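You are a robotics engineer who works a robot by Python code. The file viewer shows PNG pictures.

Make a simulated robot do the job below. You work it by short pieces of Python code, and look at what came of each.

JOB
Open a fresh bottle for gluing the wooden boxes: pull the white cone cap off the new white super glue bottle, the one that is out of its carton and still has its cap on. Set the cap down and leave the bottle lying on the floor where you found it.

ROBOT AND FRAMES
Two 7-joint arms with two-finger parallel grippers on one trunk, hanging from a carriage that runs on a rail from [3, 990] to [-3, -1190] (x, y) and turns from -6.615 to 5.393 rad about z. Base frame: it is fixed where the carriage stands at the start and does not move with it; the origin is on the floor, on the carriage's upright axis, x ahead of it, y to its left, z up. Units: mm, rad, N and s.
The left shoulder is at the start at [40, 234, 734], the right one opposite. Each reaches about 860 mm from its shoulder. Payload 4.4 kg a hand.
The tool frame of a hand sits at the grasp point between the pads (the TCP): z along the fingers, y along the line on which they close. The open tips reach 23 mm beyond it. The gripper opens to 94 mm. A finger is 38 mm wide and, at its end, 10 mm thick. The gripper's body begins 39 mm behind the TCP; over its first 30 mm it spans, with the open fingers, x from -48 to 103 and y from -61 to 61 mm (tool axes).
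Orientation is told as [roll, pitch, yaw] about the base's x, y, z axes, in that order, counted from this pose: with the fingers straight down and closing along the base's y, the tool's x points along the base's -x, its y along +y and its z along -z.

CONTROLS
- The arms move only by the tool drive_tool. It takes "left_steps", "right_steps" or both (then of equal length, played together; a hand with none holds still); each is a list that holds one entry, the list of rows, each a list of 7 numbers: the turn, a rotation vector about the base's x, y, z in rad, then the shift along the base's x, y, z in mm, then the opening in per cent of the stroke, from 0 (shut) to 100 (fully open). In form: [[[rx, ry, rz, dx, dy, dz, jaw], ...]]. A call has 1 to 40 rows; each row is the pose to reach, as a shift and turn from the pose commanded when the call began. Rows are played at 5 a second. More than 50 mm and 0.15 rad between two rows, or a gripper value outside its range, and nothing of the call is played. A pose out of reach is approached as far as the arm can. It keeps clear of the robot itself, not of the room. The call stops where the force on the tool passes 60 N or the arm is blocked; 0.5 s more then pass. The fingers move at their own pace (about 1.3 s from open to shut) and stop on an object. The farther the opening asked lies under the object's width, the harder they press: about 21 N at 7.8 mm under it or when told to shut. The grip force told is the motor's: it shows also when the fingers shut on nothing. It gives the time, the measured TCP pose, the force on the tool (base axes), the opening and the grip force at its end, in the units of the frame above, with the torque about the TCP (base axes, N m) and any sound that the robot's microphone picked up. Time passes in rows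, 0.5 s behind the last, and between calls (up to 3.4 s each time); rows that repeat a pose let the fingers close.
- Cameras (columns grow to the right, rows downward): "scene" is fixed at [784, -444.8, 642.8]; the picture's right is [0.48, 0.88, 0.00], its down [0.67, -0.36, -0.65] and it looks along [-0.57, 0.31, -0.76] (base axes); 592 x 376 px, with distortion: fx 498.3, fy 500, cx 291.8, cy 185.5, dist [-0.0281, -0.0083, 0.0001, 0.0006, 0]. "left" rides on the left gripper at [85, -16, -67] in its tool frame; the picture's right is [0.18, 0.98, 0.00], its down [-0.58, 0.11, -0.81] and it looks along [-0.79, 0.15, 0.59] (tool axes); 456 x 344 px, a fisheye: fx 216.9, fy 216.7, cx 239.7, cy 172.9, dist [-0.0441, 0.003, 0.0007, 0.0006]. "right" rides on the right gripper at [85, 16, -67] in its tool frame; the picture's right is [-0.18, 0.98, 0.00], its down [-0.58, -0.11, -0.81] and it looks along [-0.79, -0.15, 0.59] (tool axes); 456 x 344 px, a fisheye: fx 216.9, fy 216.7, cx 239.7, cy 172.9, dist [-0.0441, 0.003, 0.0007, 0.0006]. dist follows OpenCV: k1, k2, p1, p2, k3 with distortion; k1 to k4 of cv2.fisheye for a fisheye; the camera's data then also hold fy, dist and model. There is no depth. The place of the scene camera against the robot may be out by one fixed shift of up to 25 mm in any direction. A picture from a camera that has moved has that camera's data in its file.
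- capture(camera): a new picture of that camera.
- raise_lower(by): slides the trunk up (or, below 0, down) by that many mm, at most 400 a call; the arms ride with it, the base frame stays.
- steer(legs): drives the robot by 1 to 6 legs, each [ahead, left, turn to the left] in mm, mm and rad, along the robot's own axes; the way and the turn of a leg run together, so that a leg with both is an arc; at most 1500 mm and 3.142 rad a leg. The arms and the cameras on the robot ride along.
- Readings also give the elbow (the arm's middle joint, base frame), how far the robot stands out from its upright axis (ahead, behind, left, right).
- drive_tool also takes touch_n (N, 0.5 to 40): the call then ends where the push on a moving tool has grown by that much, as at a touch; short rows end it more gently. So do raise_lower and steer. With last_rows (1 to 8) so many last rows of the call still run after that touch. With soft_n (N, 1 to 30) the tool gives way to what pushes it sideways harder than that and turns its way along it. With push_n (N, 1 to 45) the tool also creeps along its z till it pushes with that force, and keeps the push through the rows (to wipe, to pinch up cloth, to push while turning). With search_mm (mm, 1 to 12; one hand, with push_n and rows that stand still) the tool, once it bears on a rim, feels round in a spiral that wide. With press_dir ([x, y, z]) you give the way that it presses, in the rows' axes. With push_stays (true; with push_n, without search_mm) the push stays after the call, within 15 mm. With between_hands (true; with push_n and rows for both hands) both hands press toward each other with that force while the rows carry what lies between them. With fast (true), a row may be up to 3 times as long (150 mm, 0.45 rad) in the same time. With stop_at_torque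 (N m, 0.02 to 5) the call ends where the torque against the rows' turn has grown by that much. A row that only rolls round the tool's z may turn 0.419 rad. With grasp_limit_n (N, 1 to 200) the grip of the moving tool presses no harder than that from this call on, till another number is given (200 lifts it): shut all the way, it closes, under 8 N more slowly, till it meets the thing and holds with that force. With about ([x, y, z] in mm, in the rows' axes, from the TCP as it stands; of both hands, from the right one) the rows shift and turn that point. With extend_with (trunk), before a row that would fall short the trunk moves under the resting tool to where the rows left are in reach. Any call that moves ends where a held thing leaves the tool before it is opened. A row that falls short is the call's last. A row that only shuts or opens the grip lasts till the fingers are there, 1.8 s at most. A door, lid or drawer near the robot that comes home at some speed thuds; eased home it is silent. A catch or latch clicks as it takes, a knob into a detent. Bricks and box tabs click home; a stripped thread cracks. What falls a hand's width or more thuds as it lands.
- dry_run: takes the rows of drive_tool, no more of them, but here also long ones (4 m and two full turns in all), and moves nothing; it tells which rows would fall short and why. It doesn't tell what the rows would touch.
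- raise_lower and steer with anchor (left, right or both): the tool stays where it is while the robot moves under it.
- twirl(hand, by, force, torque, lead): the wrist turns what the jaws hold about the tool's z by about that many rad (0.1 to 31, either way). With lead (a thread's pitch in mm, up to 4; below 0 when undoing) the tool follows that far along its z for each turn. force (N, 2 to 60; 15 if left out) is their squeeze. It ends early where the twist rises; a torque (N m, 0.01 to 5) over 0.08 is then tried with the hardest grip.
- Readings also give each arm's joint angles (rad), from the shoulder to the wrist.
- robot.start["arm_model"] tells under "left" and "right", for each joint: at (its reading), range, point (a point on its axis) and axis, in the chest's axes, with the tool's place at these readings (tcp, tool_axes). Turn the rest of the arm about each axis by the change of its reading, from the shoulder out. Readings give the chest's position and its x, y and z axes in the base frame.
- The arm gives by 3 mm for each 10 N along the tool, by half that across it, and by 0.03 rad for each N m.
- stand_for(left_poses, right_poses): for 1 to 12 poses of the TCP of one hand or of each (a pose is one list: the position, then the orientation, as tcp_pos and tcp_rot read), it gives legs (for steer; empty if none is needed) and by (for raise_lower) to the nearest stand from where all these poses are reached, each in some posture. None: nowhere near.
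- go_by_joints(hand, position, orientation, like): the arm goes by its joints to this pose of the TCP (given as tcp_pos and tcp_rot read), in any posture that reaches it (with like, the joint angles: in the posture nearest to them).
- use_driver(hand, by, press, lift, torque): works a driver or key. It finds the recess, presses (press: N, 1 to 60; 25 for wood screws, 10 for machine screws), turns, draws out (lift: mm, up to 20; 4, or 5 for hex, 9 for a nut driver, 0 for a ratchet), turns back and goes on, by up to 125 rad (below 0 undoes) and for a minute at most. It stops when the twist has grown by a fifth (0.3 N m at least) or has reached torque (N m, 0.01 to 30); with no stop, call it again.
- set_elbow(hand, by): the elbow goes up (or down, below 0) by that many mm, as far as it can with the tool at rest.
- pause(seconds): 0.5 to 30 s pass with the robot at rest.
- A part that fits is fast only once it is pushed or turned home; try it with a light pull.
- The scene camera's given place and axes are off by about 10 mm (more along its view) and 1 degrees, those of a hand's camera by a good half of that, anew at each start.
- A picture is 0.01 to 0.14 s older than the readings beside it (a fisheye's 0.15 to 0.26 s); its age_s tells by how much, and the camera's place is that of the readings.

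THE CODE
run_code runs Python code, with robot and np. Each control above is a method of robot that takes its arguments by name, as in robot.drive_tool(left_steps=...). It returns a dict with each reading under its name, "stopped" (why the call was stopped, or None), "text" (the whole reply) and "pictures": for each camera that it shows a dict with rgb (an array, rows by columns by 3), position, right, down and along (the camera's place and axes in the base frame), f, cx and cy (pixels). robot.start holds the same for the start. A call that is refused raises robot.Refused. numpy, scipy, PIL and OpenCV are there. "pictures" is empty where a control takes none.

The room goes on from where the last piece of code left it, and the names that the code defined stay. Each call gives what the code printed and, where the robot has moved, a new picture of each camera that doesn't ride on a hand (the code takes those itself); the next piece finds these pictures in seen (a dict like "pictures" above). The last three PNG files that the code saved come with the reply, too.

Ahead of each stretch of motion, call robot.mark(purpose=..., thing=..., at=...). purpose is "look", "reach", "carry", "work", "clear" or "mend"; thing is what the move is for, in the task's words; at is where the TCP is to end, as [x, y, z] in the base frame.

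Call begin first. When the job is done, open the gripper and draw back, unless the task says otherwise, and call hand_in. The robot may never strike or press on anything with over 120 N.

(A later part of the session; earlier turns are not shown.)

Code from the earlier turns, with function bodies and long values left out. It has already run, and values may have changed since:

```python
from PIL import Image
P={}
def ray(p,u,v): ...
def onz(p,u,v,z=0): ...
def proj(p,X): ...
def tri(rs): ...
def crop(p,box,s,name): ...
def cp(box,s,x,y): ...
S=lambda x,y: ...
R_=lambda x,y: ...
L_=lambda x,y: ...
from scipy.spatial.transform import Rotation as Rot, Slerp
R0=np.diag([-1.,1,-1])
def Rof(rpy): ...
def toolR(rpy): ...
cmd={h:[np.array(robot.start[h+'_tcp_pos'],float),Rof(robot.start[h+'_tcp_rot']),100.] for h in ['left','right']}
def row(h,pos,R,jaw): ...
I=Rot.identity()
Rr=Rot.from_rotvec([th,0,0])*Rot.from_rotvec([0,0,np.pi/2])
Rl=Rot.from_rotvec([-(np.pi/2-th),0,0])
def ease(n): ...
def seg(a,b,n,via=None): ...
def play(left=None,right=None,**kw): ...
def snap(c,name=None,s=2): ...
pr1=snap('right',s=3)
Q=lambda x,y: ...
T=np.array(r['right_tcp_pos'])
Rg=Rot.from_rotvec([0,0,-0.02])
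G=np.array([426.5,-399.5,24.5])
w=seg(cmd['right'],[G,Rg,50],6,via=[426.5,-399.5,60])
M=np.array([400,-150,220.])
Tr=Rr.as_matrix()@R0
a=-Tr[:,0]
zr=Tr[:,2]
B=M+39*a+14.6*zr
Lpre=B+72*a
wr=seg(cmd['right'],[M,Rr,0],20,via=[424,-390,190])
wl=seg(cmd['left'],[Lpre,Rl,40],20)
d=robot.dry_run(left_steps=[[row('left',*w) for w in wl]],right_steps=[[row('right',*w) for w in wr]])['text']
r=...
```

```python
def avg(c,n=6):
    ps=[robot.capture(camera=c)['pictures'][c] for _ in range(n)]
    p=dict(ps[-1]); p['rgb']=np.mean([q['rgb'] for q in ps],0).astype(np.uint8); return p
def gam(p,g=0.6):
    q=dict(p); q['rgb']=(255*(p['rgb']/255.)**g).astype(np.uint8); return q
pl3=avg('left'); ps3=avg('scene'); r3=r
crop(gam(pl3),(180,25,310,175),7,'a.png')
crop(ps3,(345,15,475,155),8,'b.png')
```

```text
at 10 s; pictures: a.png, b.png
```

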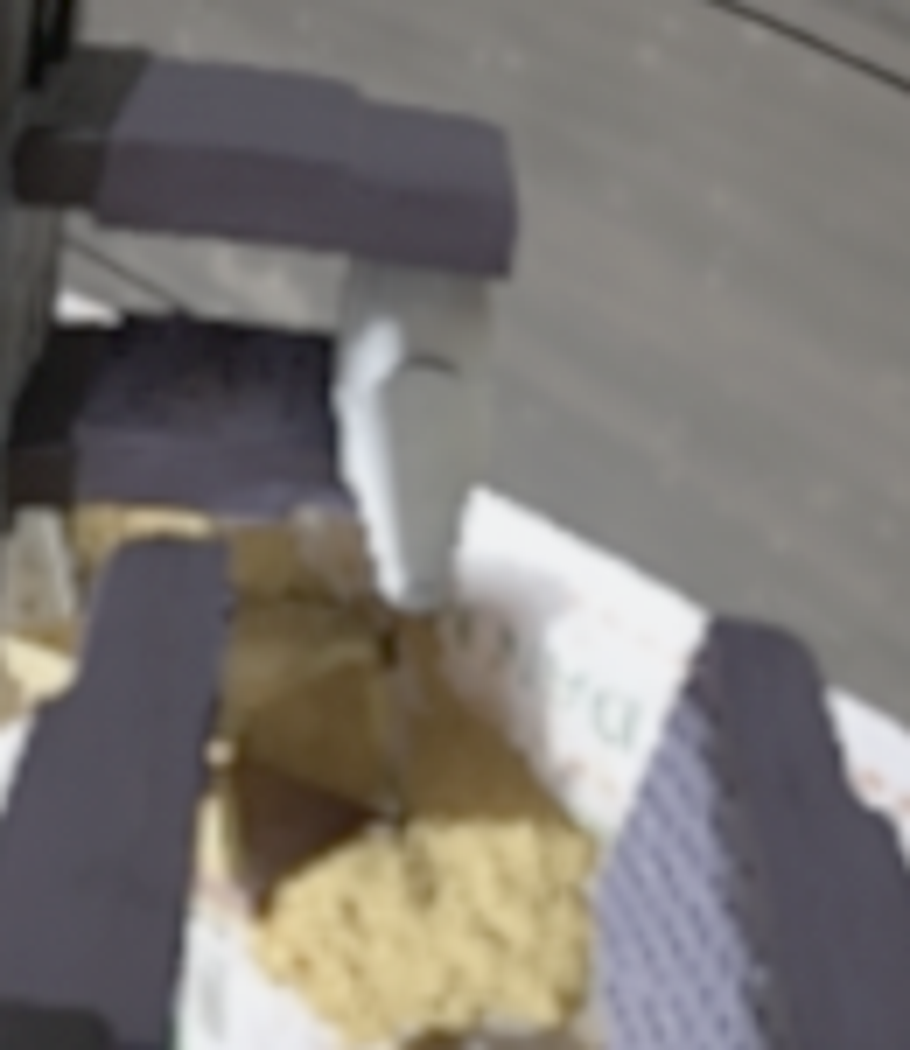

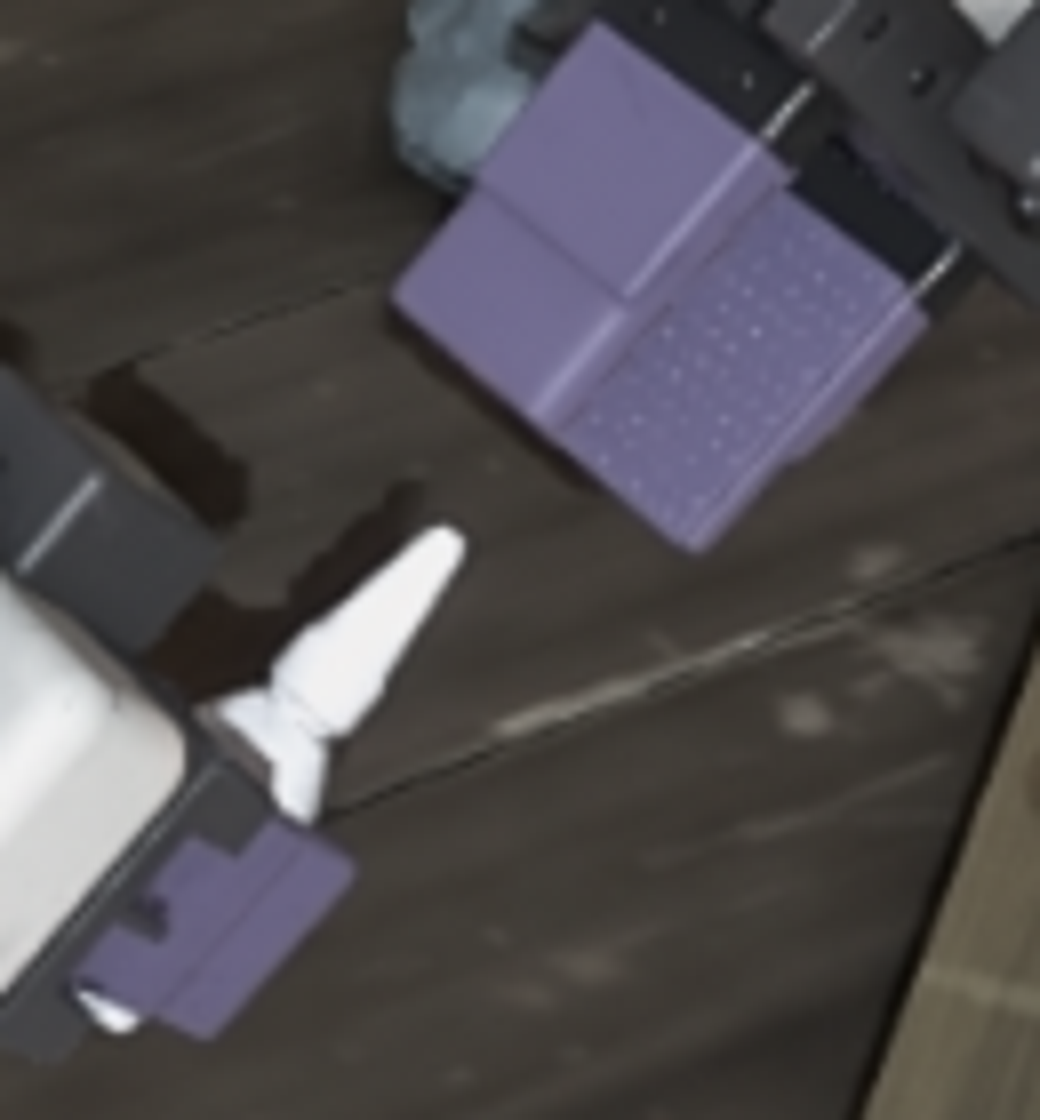

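```python
TL=np.array(r3['left_tcp_pos']); RL=toolR(r3['left_tcp_rot']); TR=np.array(r3['right_tcp_pos']); RR=toolR(r3['right_tcp_rot'])
S2=lambda x,y: cp((345,15),8,x,y); L2=lambda x,y: cp((180,25),7,x,y)
Xs=[TL+RL@np.array(v) for v in [(19,-29,23),(-19,-29,23),(-19,29,23)]]+[TR+RR@np.array(v) for v in [(-19,-23.5,23),(19,-23.5,23)]]
obs=np.array([S2(390,297),S2(533,412),S2(698,553),S2(355,870),S2(210,1040)])
res=obs-proj(ps3,Xs); print(res.round(2))
off=res.mean(0)
def inL(p,uv,axis=0,val=0,T=None,R=None):
    T=TL if T is None else T; R=RL if R is None else R
    o,d=ray(p,*uv); o=R.T@(o-T); d=R.T@d; return o+d*(val-o[axis])/d[axis]
# left camera check
Xl=[TL+RL@np.array(v) for v in [(19,-19.4,23),(19,19.4,23),(-19,19.4,23)]]+[TR+RR@np.array(v) for v in [(-19,13.8,23)]]
obl=np.array([L2(228,538),L2(712,617),L2(592,880),L2(510,277)])
resl=obl-proj(pl3,Xl); print(resl.round(2))
for n,us,ul in [('tip',S2(450,535),L2(418,590)),('base',S2(305,708),L2(418,395))]:
    us=np.array(us)-off
    for o2 in (np.zeros(2),resl[:3].mean(0),resl[3]):
        u2=np.array(ul)-o2
        X,e=tri([ray(ps3,*us),ray(pl3,*u2)])
        print(n,(RL.T@(X-TL)).round(1),np.round(e,1),'scene x=0',inL(ps3,us).round(1),'left x=0',inL(pl3,u2).round(1))
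print('collar end',inL(ps3,np.array(S2(345,660))-off).round(1))
print('predicted base',RL.T@(TR+RR@np.array([-39,0,14.6])-TL))
```

```text
[[8.61 5.33]
 [7.63 3.08]
 [7.35 2.96]
 [7.37 4.46]
 [9.16 3.32]]
[[ 2.47 -3.02]
 [-0.66 -2.72]
 [ 0.47 -9.14]
 [ 0.41 -2.02]]
tip [ 1.  -0.3 45.5] [1. 1.] scene x=0 [ 0.  -0.3 44.9] left x=0 [ 0.  -0.5 48.3]
tip [-1.  -1.  44.6] [0.4 0.4] scene x=0 [ 0.  -0.3 44.9] left x=0 [ 0.  -1.  42.8]
tip [ 0.2 -0.6 45.1] [0.4 0.4] scene x=0 [ 0.  -0.3 44.9] left x=0 [ 0.  -0.8 46. ]
base [ 1.7  0.  80.5] [2.1 2.1] scene x=0 [ 0.   0.9 79.5] left x=0 [ 0.  -0.6 87.1]
base [-0.8 -0.8 79.5] [0.4 0.4] scene x=0 [ 0.   0.9 79.5] left x=0 [ 0.  -1.1 78.7]
base [ 0.6 -0.4 80.1] [1.4 1.4] scene x=0 [ 0.   0.9 79.5] left x=0 [ 0.  -0.9 83.6]
collar end [ 0.   0.5 69.8]
predicted base [-0.22796573 -1.27597595 71.36516231]
at 10 s; pictures: none, as the robot has not moved
```

```python
Lg=cmd['left'][0]+RL@np.array([0,-0.6,54.3])
robot.mark(purpose='reach',thing='white cone cap',at=Lg.round(1).tolist())
r=play(left=seg(cmd['left'],[Lg,Rl,30],7))
pl4=avg('left'); ps4=avg('scene'); r4=r
crop(gam(pl4),(180,50,310,200),7,'a.png')
crop(ps4,(345,15,475,155),8,'b.png')
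```

```text
time_s: 11.3
left_tcp_pos: [400.0, -101.4, 249.6]
left_tcp_rot: [-0.786, 0.0, -0.001]
left_wrist_force: [-0.1, 0.1, -0.7]
left_torque: [0.0, -0.02, -0.01]
left_finger_gap: 28.9
left_grasp_force: 0.1
left_joint angles: [0.101, -0.173, -0.433, 1.48, 0.606, -1.319, 0.372]
left_elbow: [104.4, 156.7, 370.5]
right_tcp_pos: [400.0, -150.9, 219.3]
right_tcp_rot: [0.001, -0.791, 1.569]
right_wrist_force: [-0.1, 0.9, 0.1]
right_torque: [0.01, -0.03, -0.01]
right_finger_gap: 27.6
right_grasp_force: 15.6
right_joint angles: [0.15, 0.531, -0.595, 1.574, 1.295, -1.101, -1.306]
right_elbow: [116.0, -411.2, 411.0]
left joints allow a turn about the tool's z of: [6.283, 0.0]
trunk travel left (down, up): [-31.0, 739.0]
robot x, y, heading: [3.9, 1.6, 0.0]
stands out: [450.0, 94.0, 301.0, 491.0]
chest position: [0.7, -0.1, 733.9]
chest axes: [[1.0, 0.0, 0.0], [0.0, 1.0, 0.0], [0.0, 0.0, 1.0]]
at 11 s; pictures: scene, a.png, b.png
```

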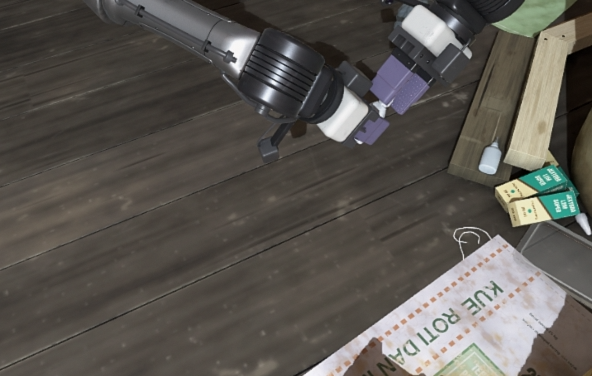

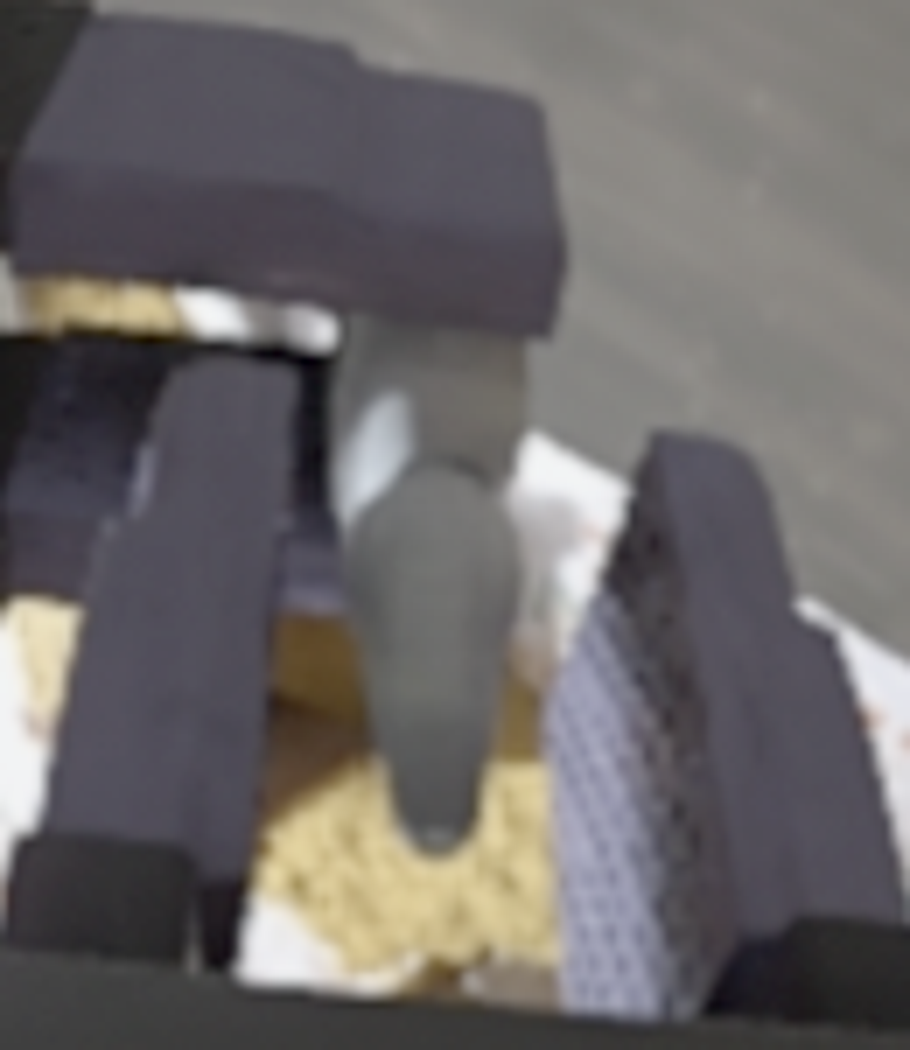

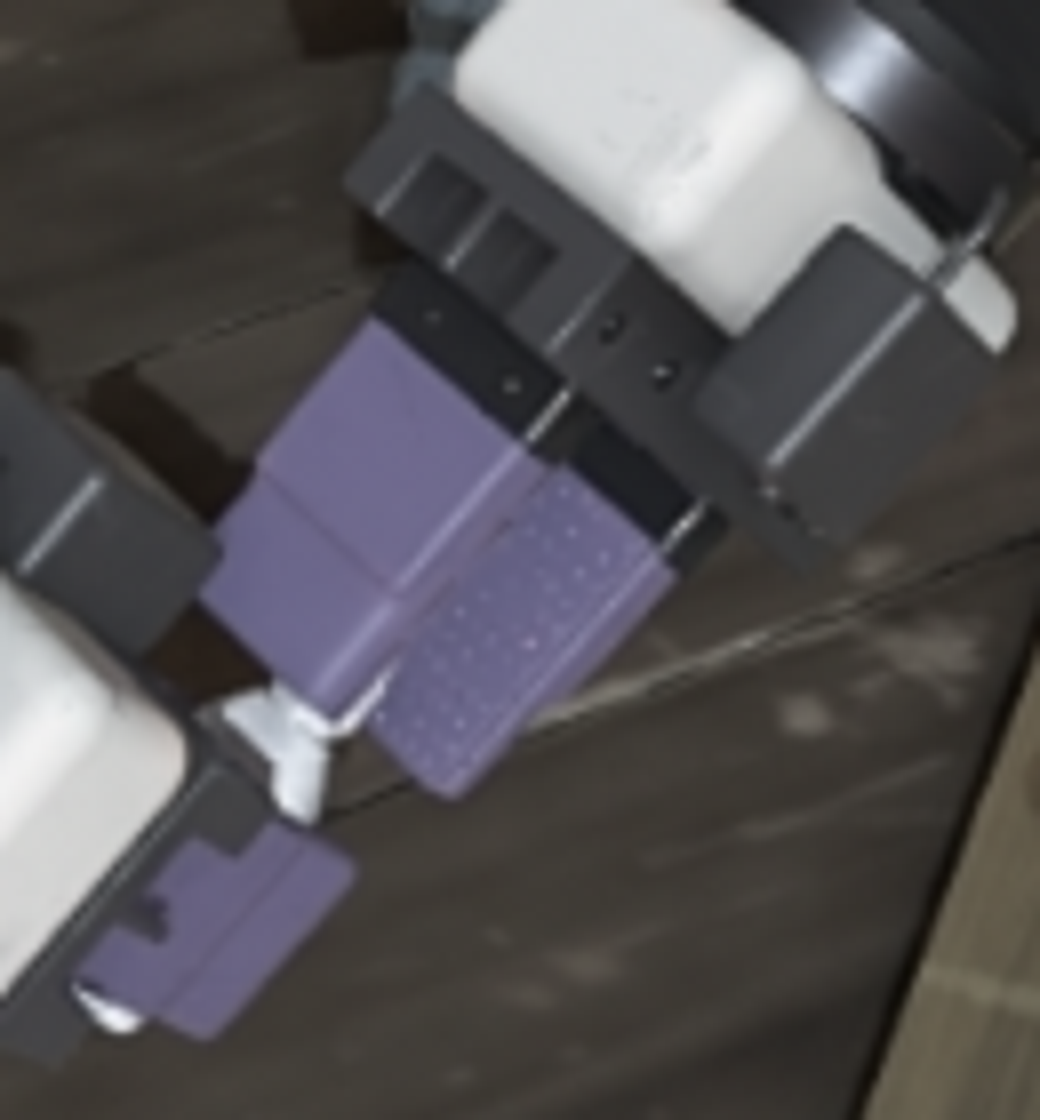

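```python
r=play(left=[[Lg,Rl,0]],grasp_limit_n=200)
pl5=avg('left',3)
crop(gam(pl5),(180,50,310,200),7,'a.png')
```

```text
time_s: 12.3
left_tcp_pos: [399.9, -101.5, 249.6]
left_tcp_rot: [-0.786, 0.0, -0.001]
left_wrist_force: [-0.2, -0.5, -0.1]
left_mean force: [-0.14, -0.16, 0.15]
left_torque: [-0.03, 0.03, -0.01]
left_finger_gap: 14.4
left_grasp_force: 20.8
left_joint angles: [0.099, -0.173, -0.433, 1.48, 0.606, -1.319, 0.372]
left_elbow: [104.4, 156.7, 370.5]
right_tcp_pos: [400.0, -150.9, 219.3]
right_tcp_rot: [0.001, -0.791, 1.569]
right_wrist_force: [0.1, -0.8, 0.6]
right_mean force: [0.08, -0.01, -0.07]
right_torque: [-0.02, -0.02, 0.01]
right_finger_gap: 27.6
right_grasp_force: 15.3
right_joint angles: [0.15, 0.531, -0.595, 1.574, 1.293, -1.101, -1.304]
right_elbow: [116.0, -411.2, 411.0]
left joints allow a turn about the tool's z of: [6.283, 0.0]
trunk travel left (down, up): [-31.0, 739.0]
robot x, y, heading: [3.9, 1.6, 0.0]
stands out: [450.0, 94.0, 301.0, 491.0]
chest position: [0.7, -0.2, 733.9]
chest axes: [[1.0, 0.0, 0.0], [0.0, 1.0, 0.0], [0.0, 0.0, 1.0]]
at 12 s; pictures: scene, a.png
```

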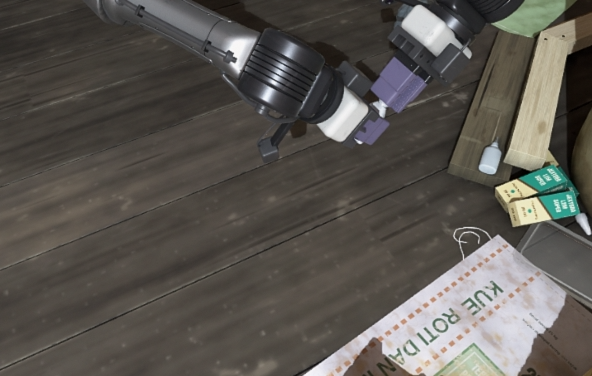

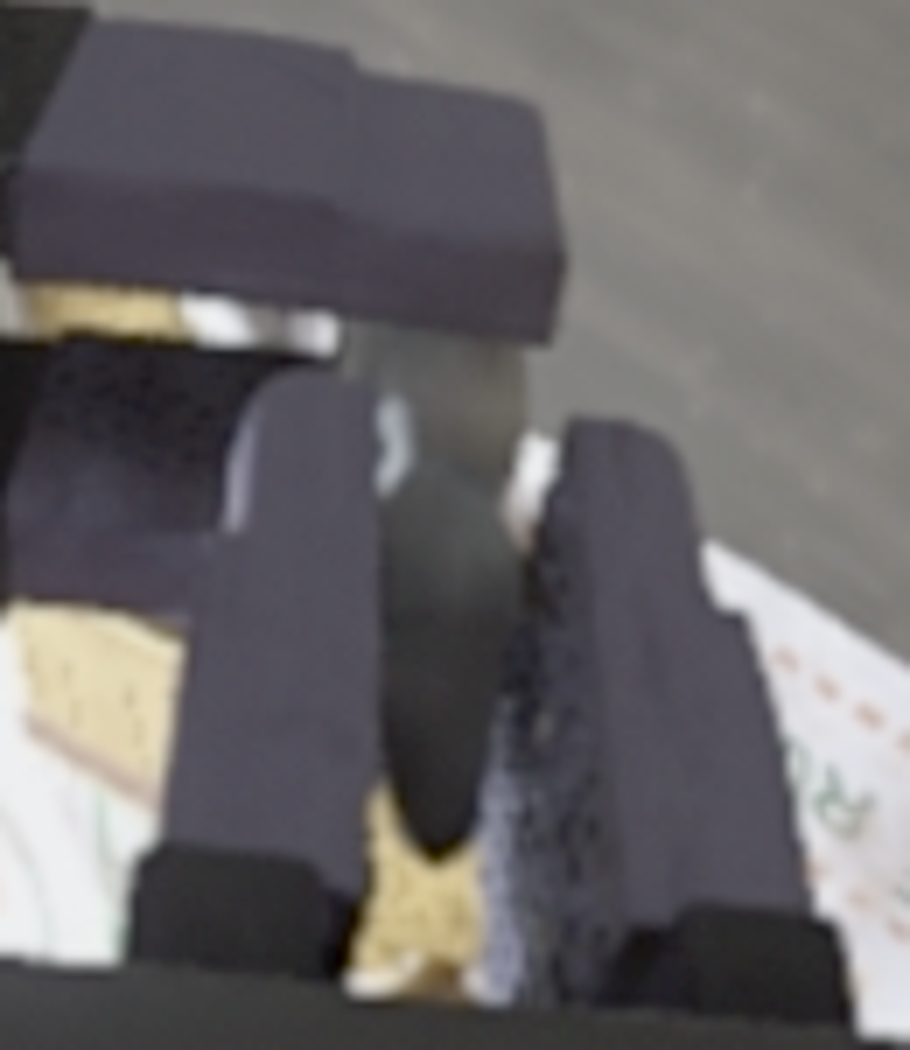

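```python
robot.mark(purpose='work',thing='white cone cap',at=(Lg+52*a).round(1).tolist())
r=play(left=[[Lg+s*a,Rl,0] for s in [1,3,5,7,9,11,13.5,16]])
if not r['stopped'] and np.linalg.norm(r['left_wrist_force'])<3 and r['left_finger_gap']>13.5:
    r=play(left=[[Lg+s*a,Rl,0] for s in [22,31,41,49,52]])
pl6=avg('left',3); ps6=avg('scene',3); pr6=snap('right',s=2)
crop(gam(pl6),(180,25,310,200),6,'a.png')
crop(ps6,(345,15,475,155),8,'b.png')
```

```text
time_s: 14.3
left_tcp_pos: [398.7, -88.3, 260.1]
left_tcp_rot: [-0.786, 0.0, -0.001]
left_wrist_force: [-0.2, -0.3, -0.2]
left_torque: [-0.01, -0.02, -0.02]
left_finger_gap: 14.3
left_grasp_force: 21.0
left_joint angles: [0.094, -0.155, -0.424, 1.534, 0.614, -1.358, 0.387]
left_elbow: [101.8, 164.6, 368.9]
right_tcp_pos: [399.9, -150.9, 219.3]
right_tcp_rot: [0.001, -0.791, 1.569]
right_wrist_force: [0.3, 0.3, -1.0]
right_torque: [0.0, -0.02, 0.0]
right_finger_gap: 27.6
right_grasp_force: 15.4
right_joint angles: [0.15, 0.531, -0.595, 1.574, 1.295, -1.101, -1.306]
right_elbow: [116.0, -411.2, 411.0]
left joints allow a turn about the tool's z of: [6.283, 0.0]
trunk travel left (down, up): [-31.0, 739.0]
robot x, y, heading: [3.9, 1.6, 0.0]
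stands out: [450.0, 94.0, 300.0, 491.0]
chest position: [0.6, -0.2, 733.9]
chest axes: [[1.0, 0.0, -0.0001], [0.0, 1.0, 0.0], [0.0001, 0.0, 1.0]]
heard: pop
time_s: 15.8
left_tcp_pos: [398.5, -63.1, 286.1]
left_tcp_rot: [-0.786, 0.0, -0.001]
left_wrist_force: [0.0, 0.4, 0.0]
left_torque: [0.01, -0.01, -0.02]
left_finger_gap: 14.3
left_grasp_force: 21.3
left_joint angles: [0.086, -0.115, -0.401, 1.646, 0.642, -1.443, 0.422]
left_elbow: [99.8, 179.4, 365.3]
right_tcp_pos: [400.1, -150.9, 219.3]
right_tcp_rot: [0.001, -0.791, 1.569]
right_wrist_force: [0.9, -0.9, 0.3]
right_torque: [0.0, 0.01, -0.02]
right_finger_gap: 27.6
right_grasp_force: 15.6
right_joint angles: [0.15, 0.531, -0.595, 1.574, 1.295, -1.101, -1.306]
right_elbow: [116.0, -411.2, 411.0]
left joints allow a turn about the tool's z of: [6.283, -0.175]
trunk travel left (down, up): [-31.0, 739.0]
robot x, y, heading: [3.9, 1.6, 0.0]
stands out: [450.0, 94.0, 298.0, 491.0]
chest position: [0.7, -0.2, 733.9]
chest axes: [[1.0, 0.0, 0.0], [0.0, 1.0, 0.0], [0.0, 0.0, 1.0]]
at 16 s; pictures: scene, right.png, a.png, b.png
```

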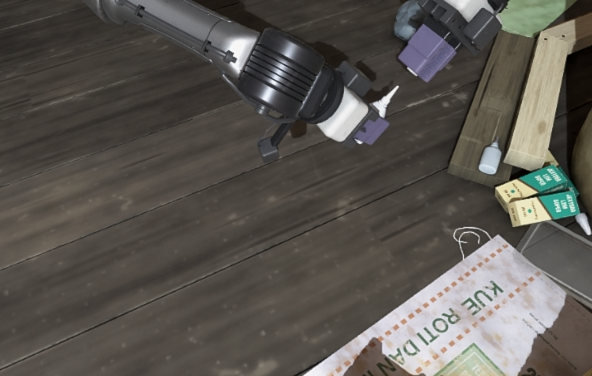

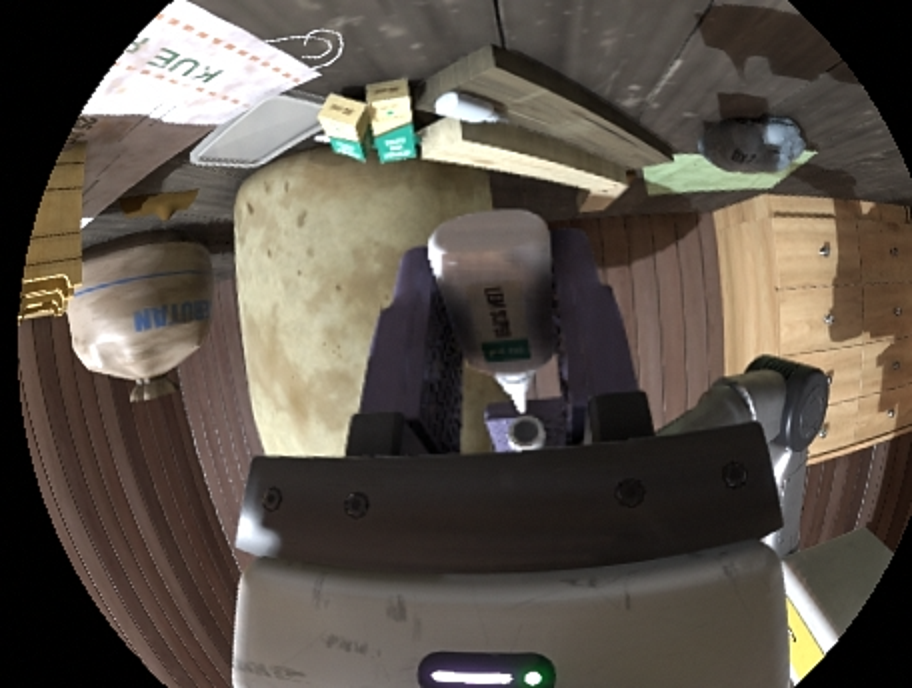

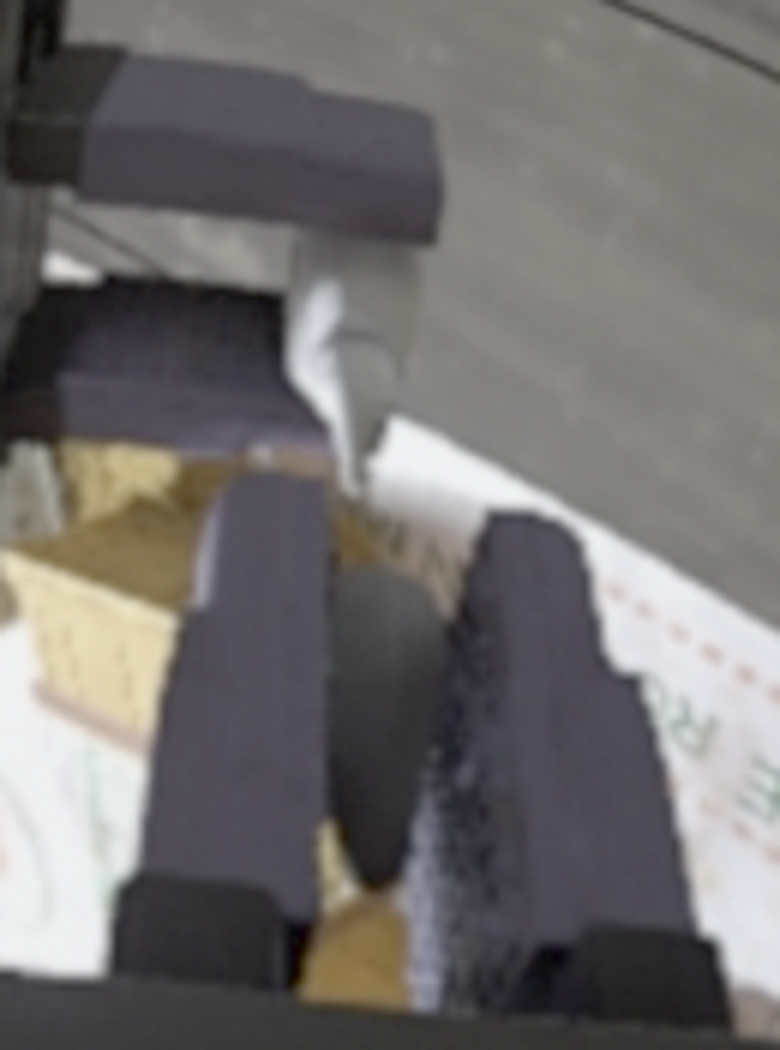

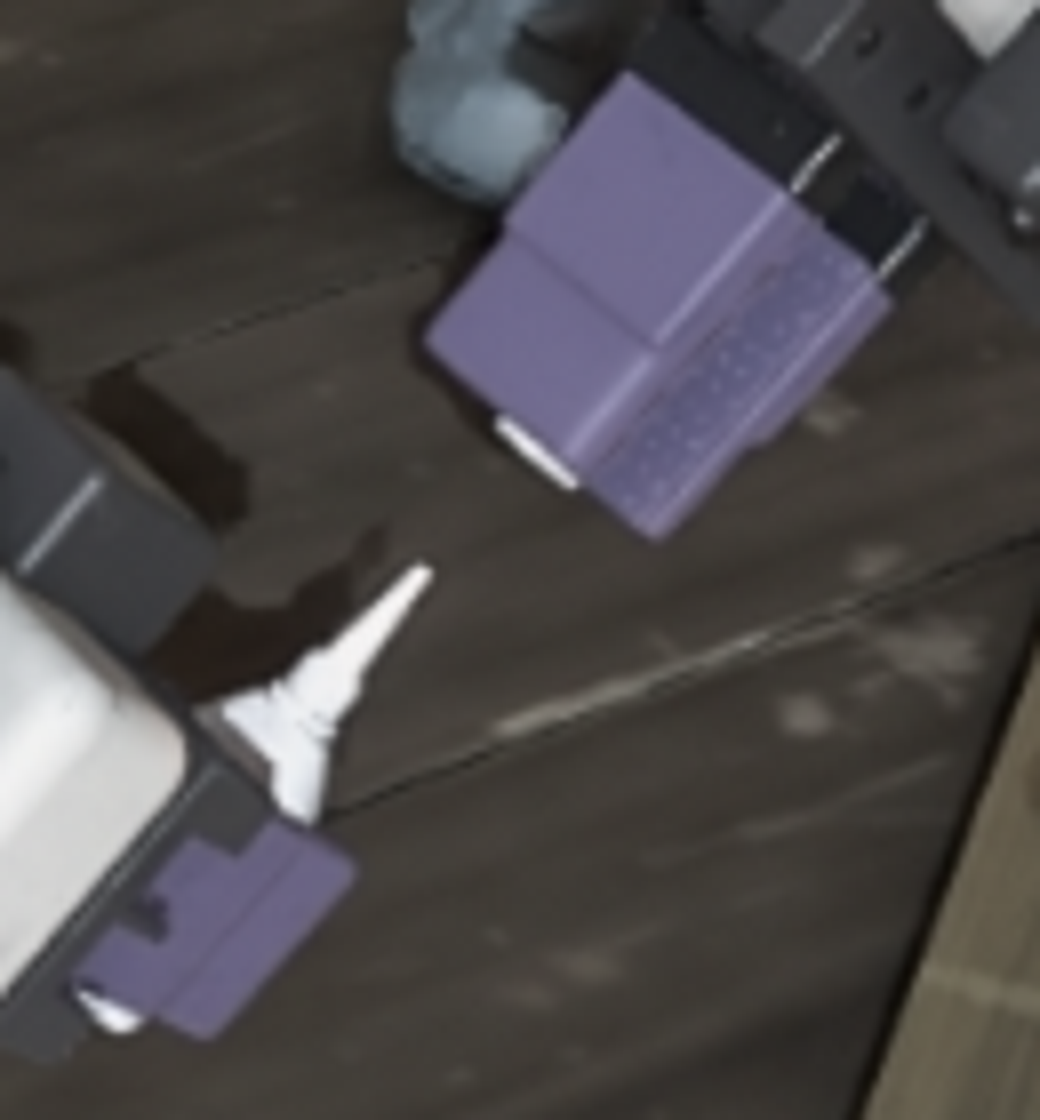

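```python
C=np.array([320,-80,25.])
wr=seg(cmd['right'],[G+[0,0,9],Rg,0],20,via=[424,-395,190])
wl=seg(cmd['left'],[C+[0,0,8],I,0],20,via=[325,-60,240])
print([round(float(-(w[1].as_matrix()@R0)[2,0]),2) for w in wr])
print([int(np.linalg.norm(x[0]-y[0])) for x,y in zip(wl,wr)])
d=robot.dry_run(left_steps=[[row('left',*w) for w in wl]],right_steps=[[row('right',*w) for w in wr]])['text']; print(d)
if 'every row' in d and min(-(w[1].as_matrix()@R0)[2,0] for w in wr)>-0.06:
    robot.mark(purpose='carry',thing='white cone cap',at=C.tolist())
    r=play(left=wl,right=wr)
    snap('left'); snap('right')
```

```text
[0.7, 0.7, 0.68, 0.66, 0.63, 0.6, 0.55, 0.5, 0.44, 0.38, 0.31, 0.25, 0.19, 0.14, 0.1, 0.06, 0.03, 0.02, 0.0, -0.0]
[111, 118, 130, 147, 167, 190, 215, 239, 262, 282, 299, 313, 323, 330, 334, 336, 337, 337, 336, 336]
every row is in reach
time_s: 21.4
left_tcp_pos: [320.6, -81.5, 33.6]
left_tcp_rot: [0.0, -0.004, -0.001]
left_wrist_force: [-0.3, 0.7, 0.4]
left_torque: [0.0, 0.0, 0.01]
left_finger_gap: 14.3
left_grasp_force: 20.8
left_joint angles: [0.436, -0.178, -1.445, 0.653, 0.508, -0.951, 1.122]
left_elbow: [198.1, 137.1, 405.4]
right_tcp_pos: [425.5, -399.9, 30.9]
right_tcp_rot: [-0.003, -0.006, -0.014]
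right_wrist_force: [-0.4, 0.0, -0.9]
right_torque: [0.02, 0.01, 0.0]
right_finger_gap: 27.6
right_grasp_force: 15.4
right_joint angles: [0.34, 0.387, -0.445, 0.649, 0.623, -0.913, -0.059]
right_elbow: [184.2, -360.4, 407.1]
left joints allow a turn about the tool's z of: [4.363, 0.0]
right joints allow a turn about the tool's z of: [3.491, -3.142]
trunk travel left (down, up): [-31.0, 739.0]
robot x, y, heading: [3.9, 1.6, 0.0]
stands out: [474.0, 94.0, 301.0, 451.0]
chest position: [0.8, -0.1, 733.9]
chest axes: [[1.0, 0.0, 0.0001], [0.0, 1.0, 0.0001], [-0.0001, -0.0001, 1.0]]
at 21 s; pictures: scene, left.png, right.png
```

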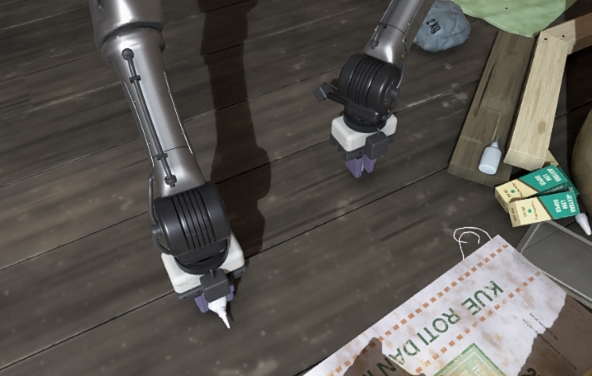

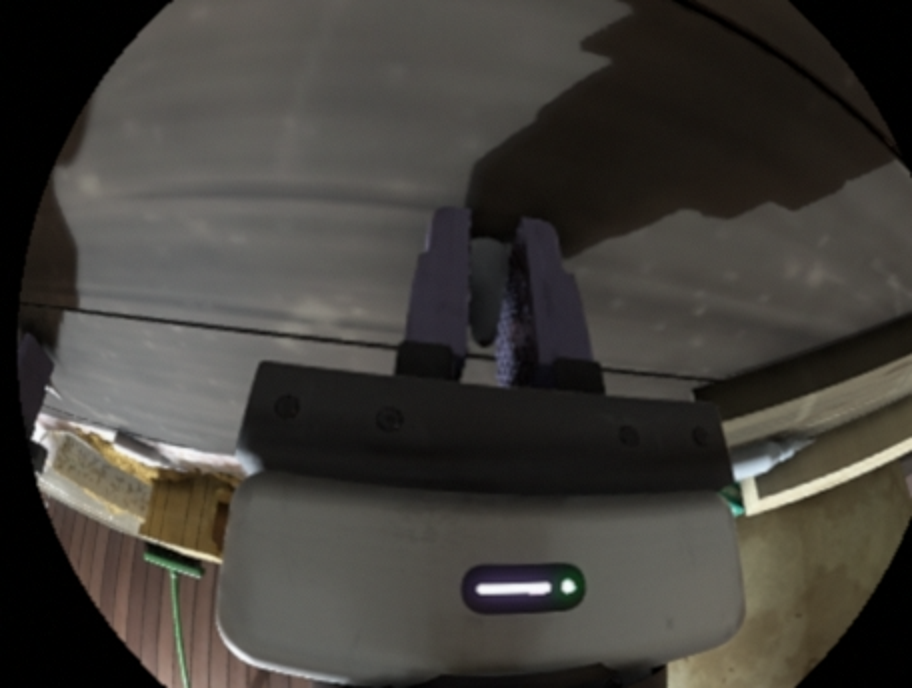

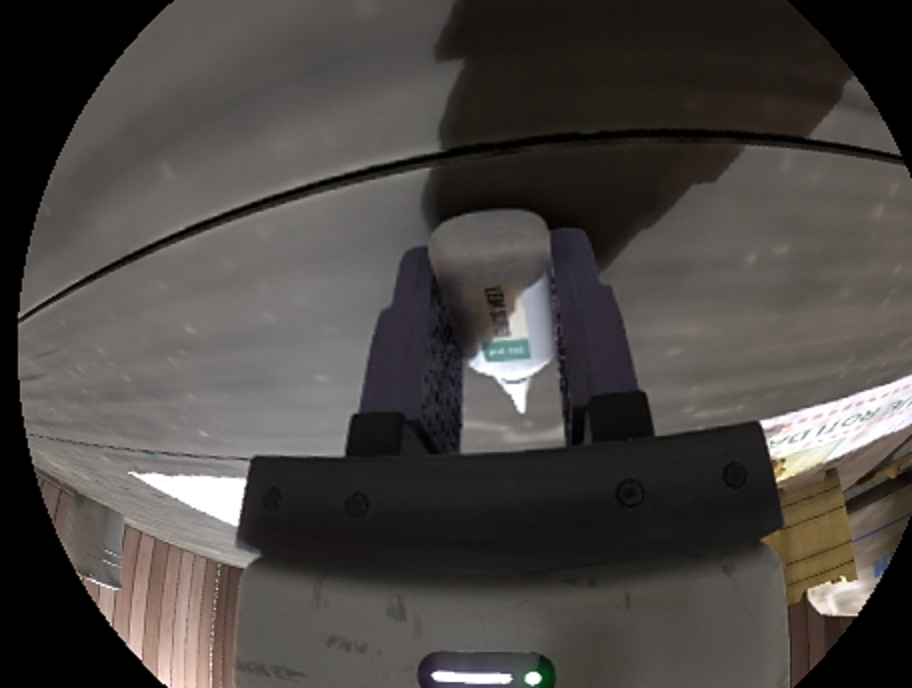

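```python
p0=cmd['left'][0].copy()
r=play(left=[[p0-[0,0,s],I,0] for s in [2,4,5.5,7,8,9,10,11,12]],touch_n=1.5)
```

```text
time_s: 24.1
left_tcp_pos: [319.4, -79.8, 25.1]
left_tcp_rot: [0.0, -0.003, -0.001]
left_wrist_force: [0.0, 1.0, 0.3]
left_torque: [0.02, 0.0, -0.01]
left_finger_gap: 14.3
left_grasp_force: 21.4
left_joint angles: [0.567, -0.229, -1.906, 0.56, 0.911, -0.803, 1.241]
left_elbow: [226.4, 124.1, 426.4]
right_tcp_pos: [425.4, -400.1, 31.0]
right_tcp_rot: [-0.003, -0.006, -0.014]
right_wrist_force: [0.3, 0.2, 0.5]
right_torque: [0.01, 0.02, -0.01]
right_finger_gap: 27.6
right_grasp_force: 15.5
right_joint angles: [0.34, 0.386, -0.445, 0.646, 0.625, -0.911, -0.063]
right_elbow: [186.6, -366.1, 413.4]
left joints allow a turn about the tool's z of: [4.189, -1.222]
trunk travel left (down, up): [-31.0, 739.0]
robot x, y, heading: [3.9, 1.6, 0.0]
stands out: [474.0, 94.0, 303.0, 451.0]
chest position: [0.6, -0.2, 734.3]
chest axes: [[1.0, 0.0, 0.0], [0.0, 1.0, 0.0], [0.0, 0.0, 1.0]]
stopped in row 7 (left hand): the force on the tool changed by as much as was asked; the commanded pose now lies on the row's line, as far along as the tool got
at 24 s; pictures: scene
```

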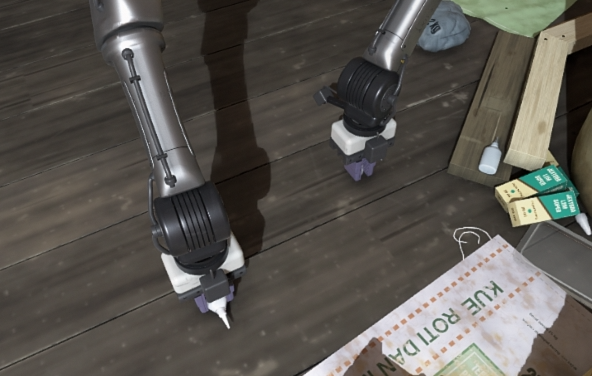

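```python
p0,R_l=cmd['left'][0].copy(),cmd['left'][1]
robot.mark(purpose='clear',thing='white cone cap',at=(p0+[0,20,150]).round(1).tolist())
w=[[p0,R_l,55]]+seg([p0,R_l,55],[p0+[0,20,150],R_l,100],8,via=p0+[0,0,100])
r=play(left=w)
robot.mark(purpose='carry',thing='new white super glue bottle',at=G.tolist())
p1=cmd['right'][0].copy()
r=play(right=[[p1-[0,0,s],Rg,0] for s in [2,4,5.5,7,8,9,10,11]],touch_n=1.5)
snap('left'); snap('right')
```

```text
time_s: 26.8
left_tcp_pos: [320.4, -58.1, 176.2]
left_tcp_rot: [-0.002, -0.003, -0.001]
left_wrist_force: [0.4, 0.4, 0.3]
left_torque: [0.0, 0.03, 0.04]
left_finger_gap: 92.6
left_grasp_force: 0.0
left_joint angles: [0.833, 0.089, -1.876, 1.449, 0.826, -1.201, 1.621]
left_elbow: [310.5, 237.1, 474.2]
right_tcp_pos: [425.6, -400.1, 31.1]
right_tcp_rot: [-0.003, -0.006, -0.014]
right_wrist_force: [0.0, -0.8, -0.7]
right_torque: [0.01, -0.01, -0.03]
right_finger_gap: 27.6
right_grasp_force: 15.5
right_joint angles: [0.342, 0.386, -0.445, 0.644, 0.625, -0.911, -0.063]
right_elbow: [186.6, -366.1, 413.4]
left joints allow a turn about the tool's z of: [4.887, -2.269]
trunk travel left (down, up): [-31.0, 739.0]
robot x, y, heading: [3.9, 1.6, 0.0]
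stands out: [474.0, 94.0, 309.0, 451.0]
chest position: [0.4, 0.3, 734.8]
chest axes: [[1.0, 0.0, 0.0], [0.0, 1.0, 0.0], [0.0, 0.0, 1.0]]
time_s: 28.9
left_tcp_pos: [320.4, -58.4, 176.0]
left_tcp_rot: [-0.002, -0.003, -0.001]
left_wrist_force: [1.7, -0.5, -0.7]
left_torque: [0.01, -0.01, 0.0]
left_finger_gap: 92.6
left_grasp_force: 0.0
left_joint angles: [0.833, 0.089, -1.876, 1.447, 0.827, -1.201, 1.62]
left_elbow: [308.4, 235.1, 475.4]
right_tcp_pos: [427.0, -399.9, 23.2]
right_tcp_rot: [-0.003, -0.006, -0.014]
right_wrist_force: [0.4, 0.4, 0.0]
right_torque: [0.0, -0.04, 0.01]
right_finger_gap: 27.6
right_grasp_force: 15.6
right_joint angles: [0.375, 0.36, -0.445, 0.548, 0.634, -0.866, -0.103]
right_elbow: [198.1, -355.6, 413.7]
right joints allow a turn about the tool's z of: [3.316, -2.967]
trunk travel left (down, up): [-31.0, 739.0]
robot x, y, heading: [3.9, 1.6, 0.0]
stands out: [475.0, 94.0, 309.0, 448.0]
chest position: [0.2, 0.2, 734.8]
chest axes: [[1.0, 0.0, -0.0001], [0.0, 1.0, 0.0], [0.0001, 0.0, 1.0]]
stopped in row 8 (right hand): the force on the tool changed by as much as was asked; the commanded pose now lies on the row's line, as far along as the tool got
at 29 s; pictures: scene, left.png, right.png
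```

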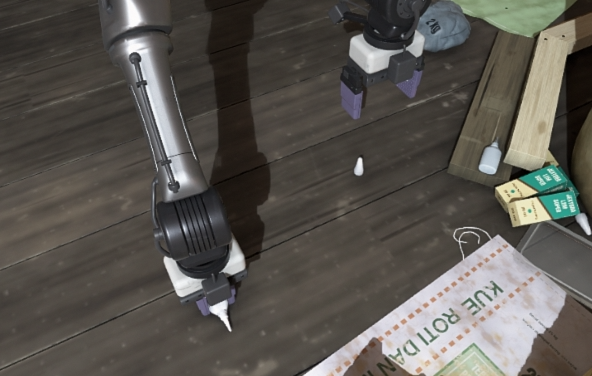

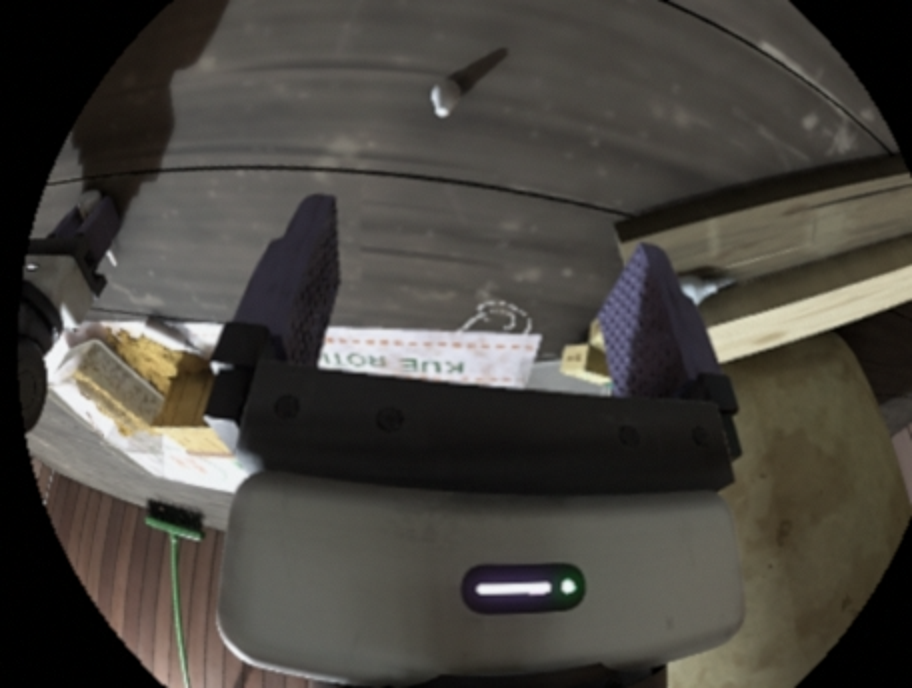

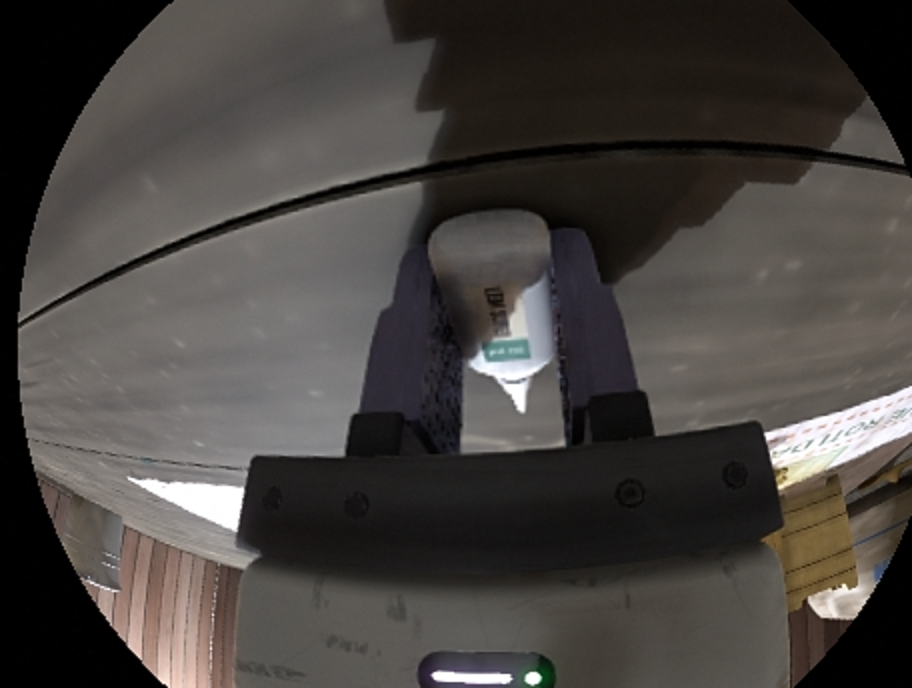

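```python
p1,R_r=cmd['right'][0].copy(),cmd['right'][1]
E=p1+[-50,-10,170]
robot.mark(purpose='clear',thing='new white super glue bottle',at=E.round(1).tolist())
r=play(right=[[p1,R_r,60]]+seg([p1,R_r,60],[E,R_r,100],9,via=p1+[0,0,100]))
pe=avg('scene',3); pre=snap('right')
im=np.hstack([P['scene']['rgb'][260:350,175:255],pe['rgb'][260:350,175:255],pe['rgb'][120:210,320:400]])
Image.fromarray(im).resize((1200,450),Image.BICUBIC).save('a.png')
```

```text
time_s: 32.0
left_tcp_pos: [320.5, -58.4, 176.0]
left_tcp_rot: [-0.002, -0.003, -0.001]
left_wrist_force: [0.2, -0.9, -0.3]
left_torque: [-0.01, 0.0, 0.03]
left_finger_gap: 92.6
left_grasp_force: 0.0
left_joint angles: [0.833, 0.089, -1.876, 1.447, 0.827, -1.199, 1.62]
left_elbow: [308.4, 235.1, 475.4]
right_tcp_pos: [374.8, -410.0, 193.1]
right_tcp_rot: [-0.001, -0.002, -0.014]
right_wrist_force: [0.0, -0.3, 0.3]
right_torque: [-0.03, -0.01, 0.02]
right_finger_gap: 92.5
right_grasp_force: 0.1
right_joint angles: [-0.012, 0.709, -0.316, 1.592, 0.677, -1.37, 0.269]
right_elbow: [65.7, -470.9, 444.0]
right joints allow a turn about the tool's z of: [3.665, -3.665]
trunk travel left (down, up): [-31.0, 739.0]
robot x, y, heading: [3.9, 1.6, 0.0]
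stands out: [423.0, 94.0, 309.0, 549.0]
chest position: [0.3, 0.2, 734.8]
chest axes: [[1.0, 0.0, 0.0], [0.0, 1.0, 0.0], [0.0, 0.0, 1.0]]
at 32 s; pictures: scene, right.png, a.png
```

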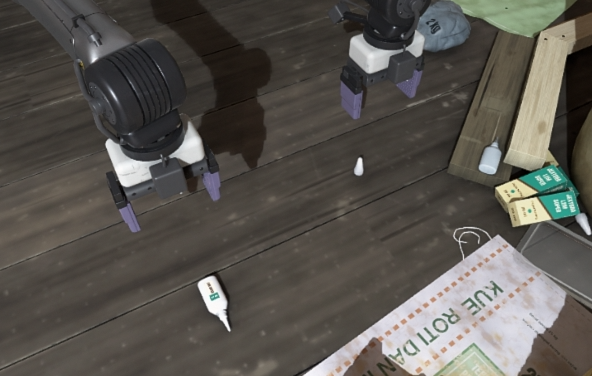

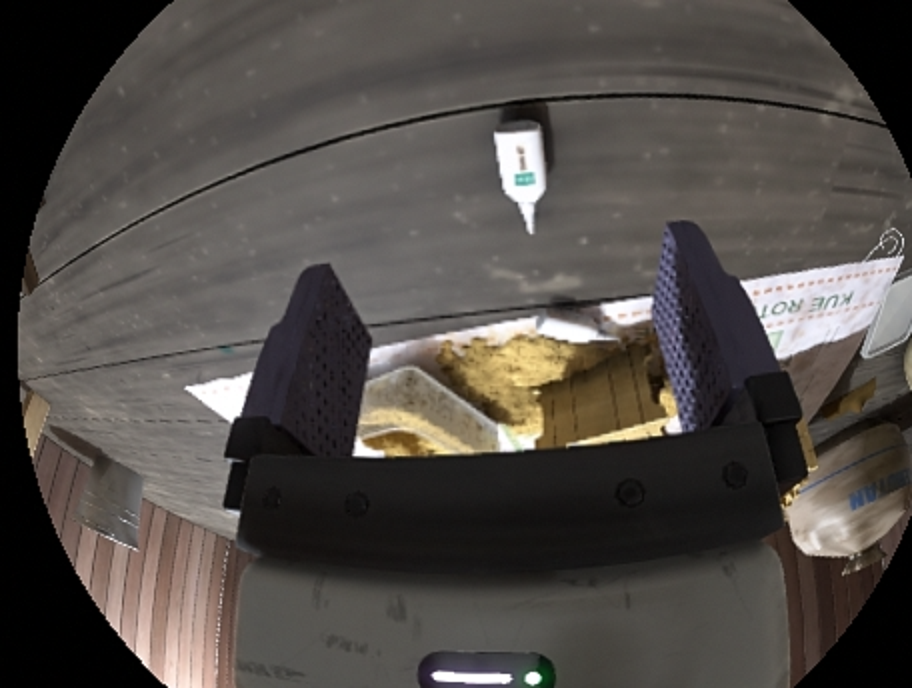

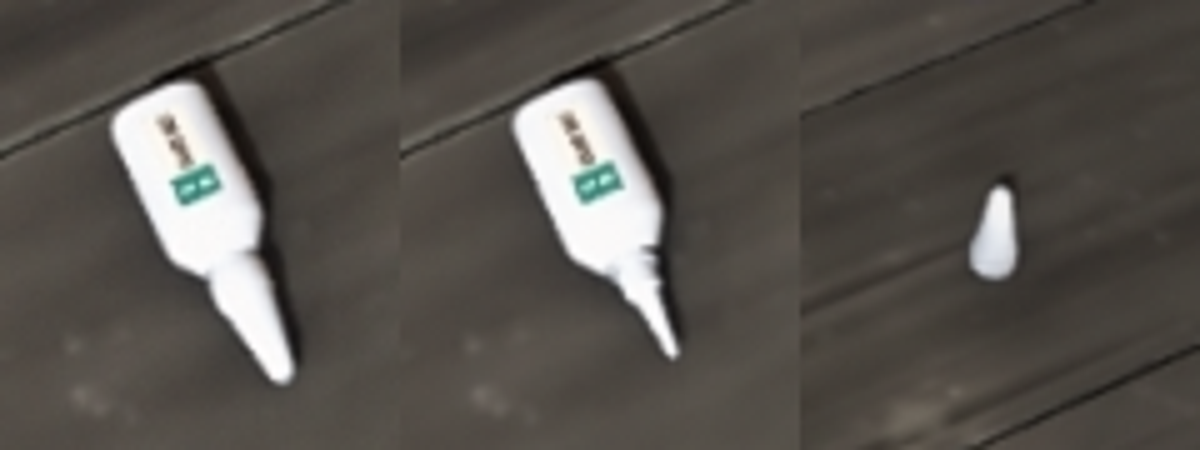

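Request:
hand_in()

```text
Handed in.
```

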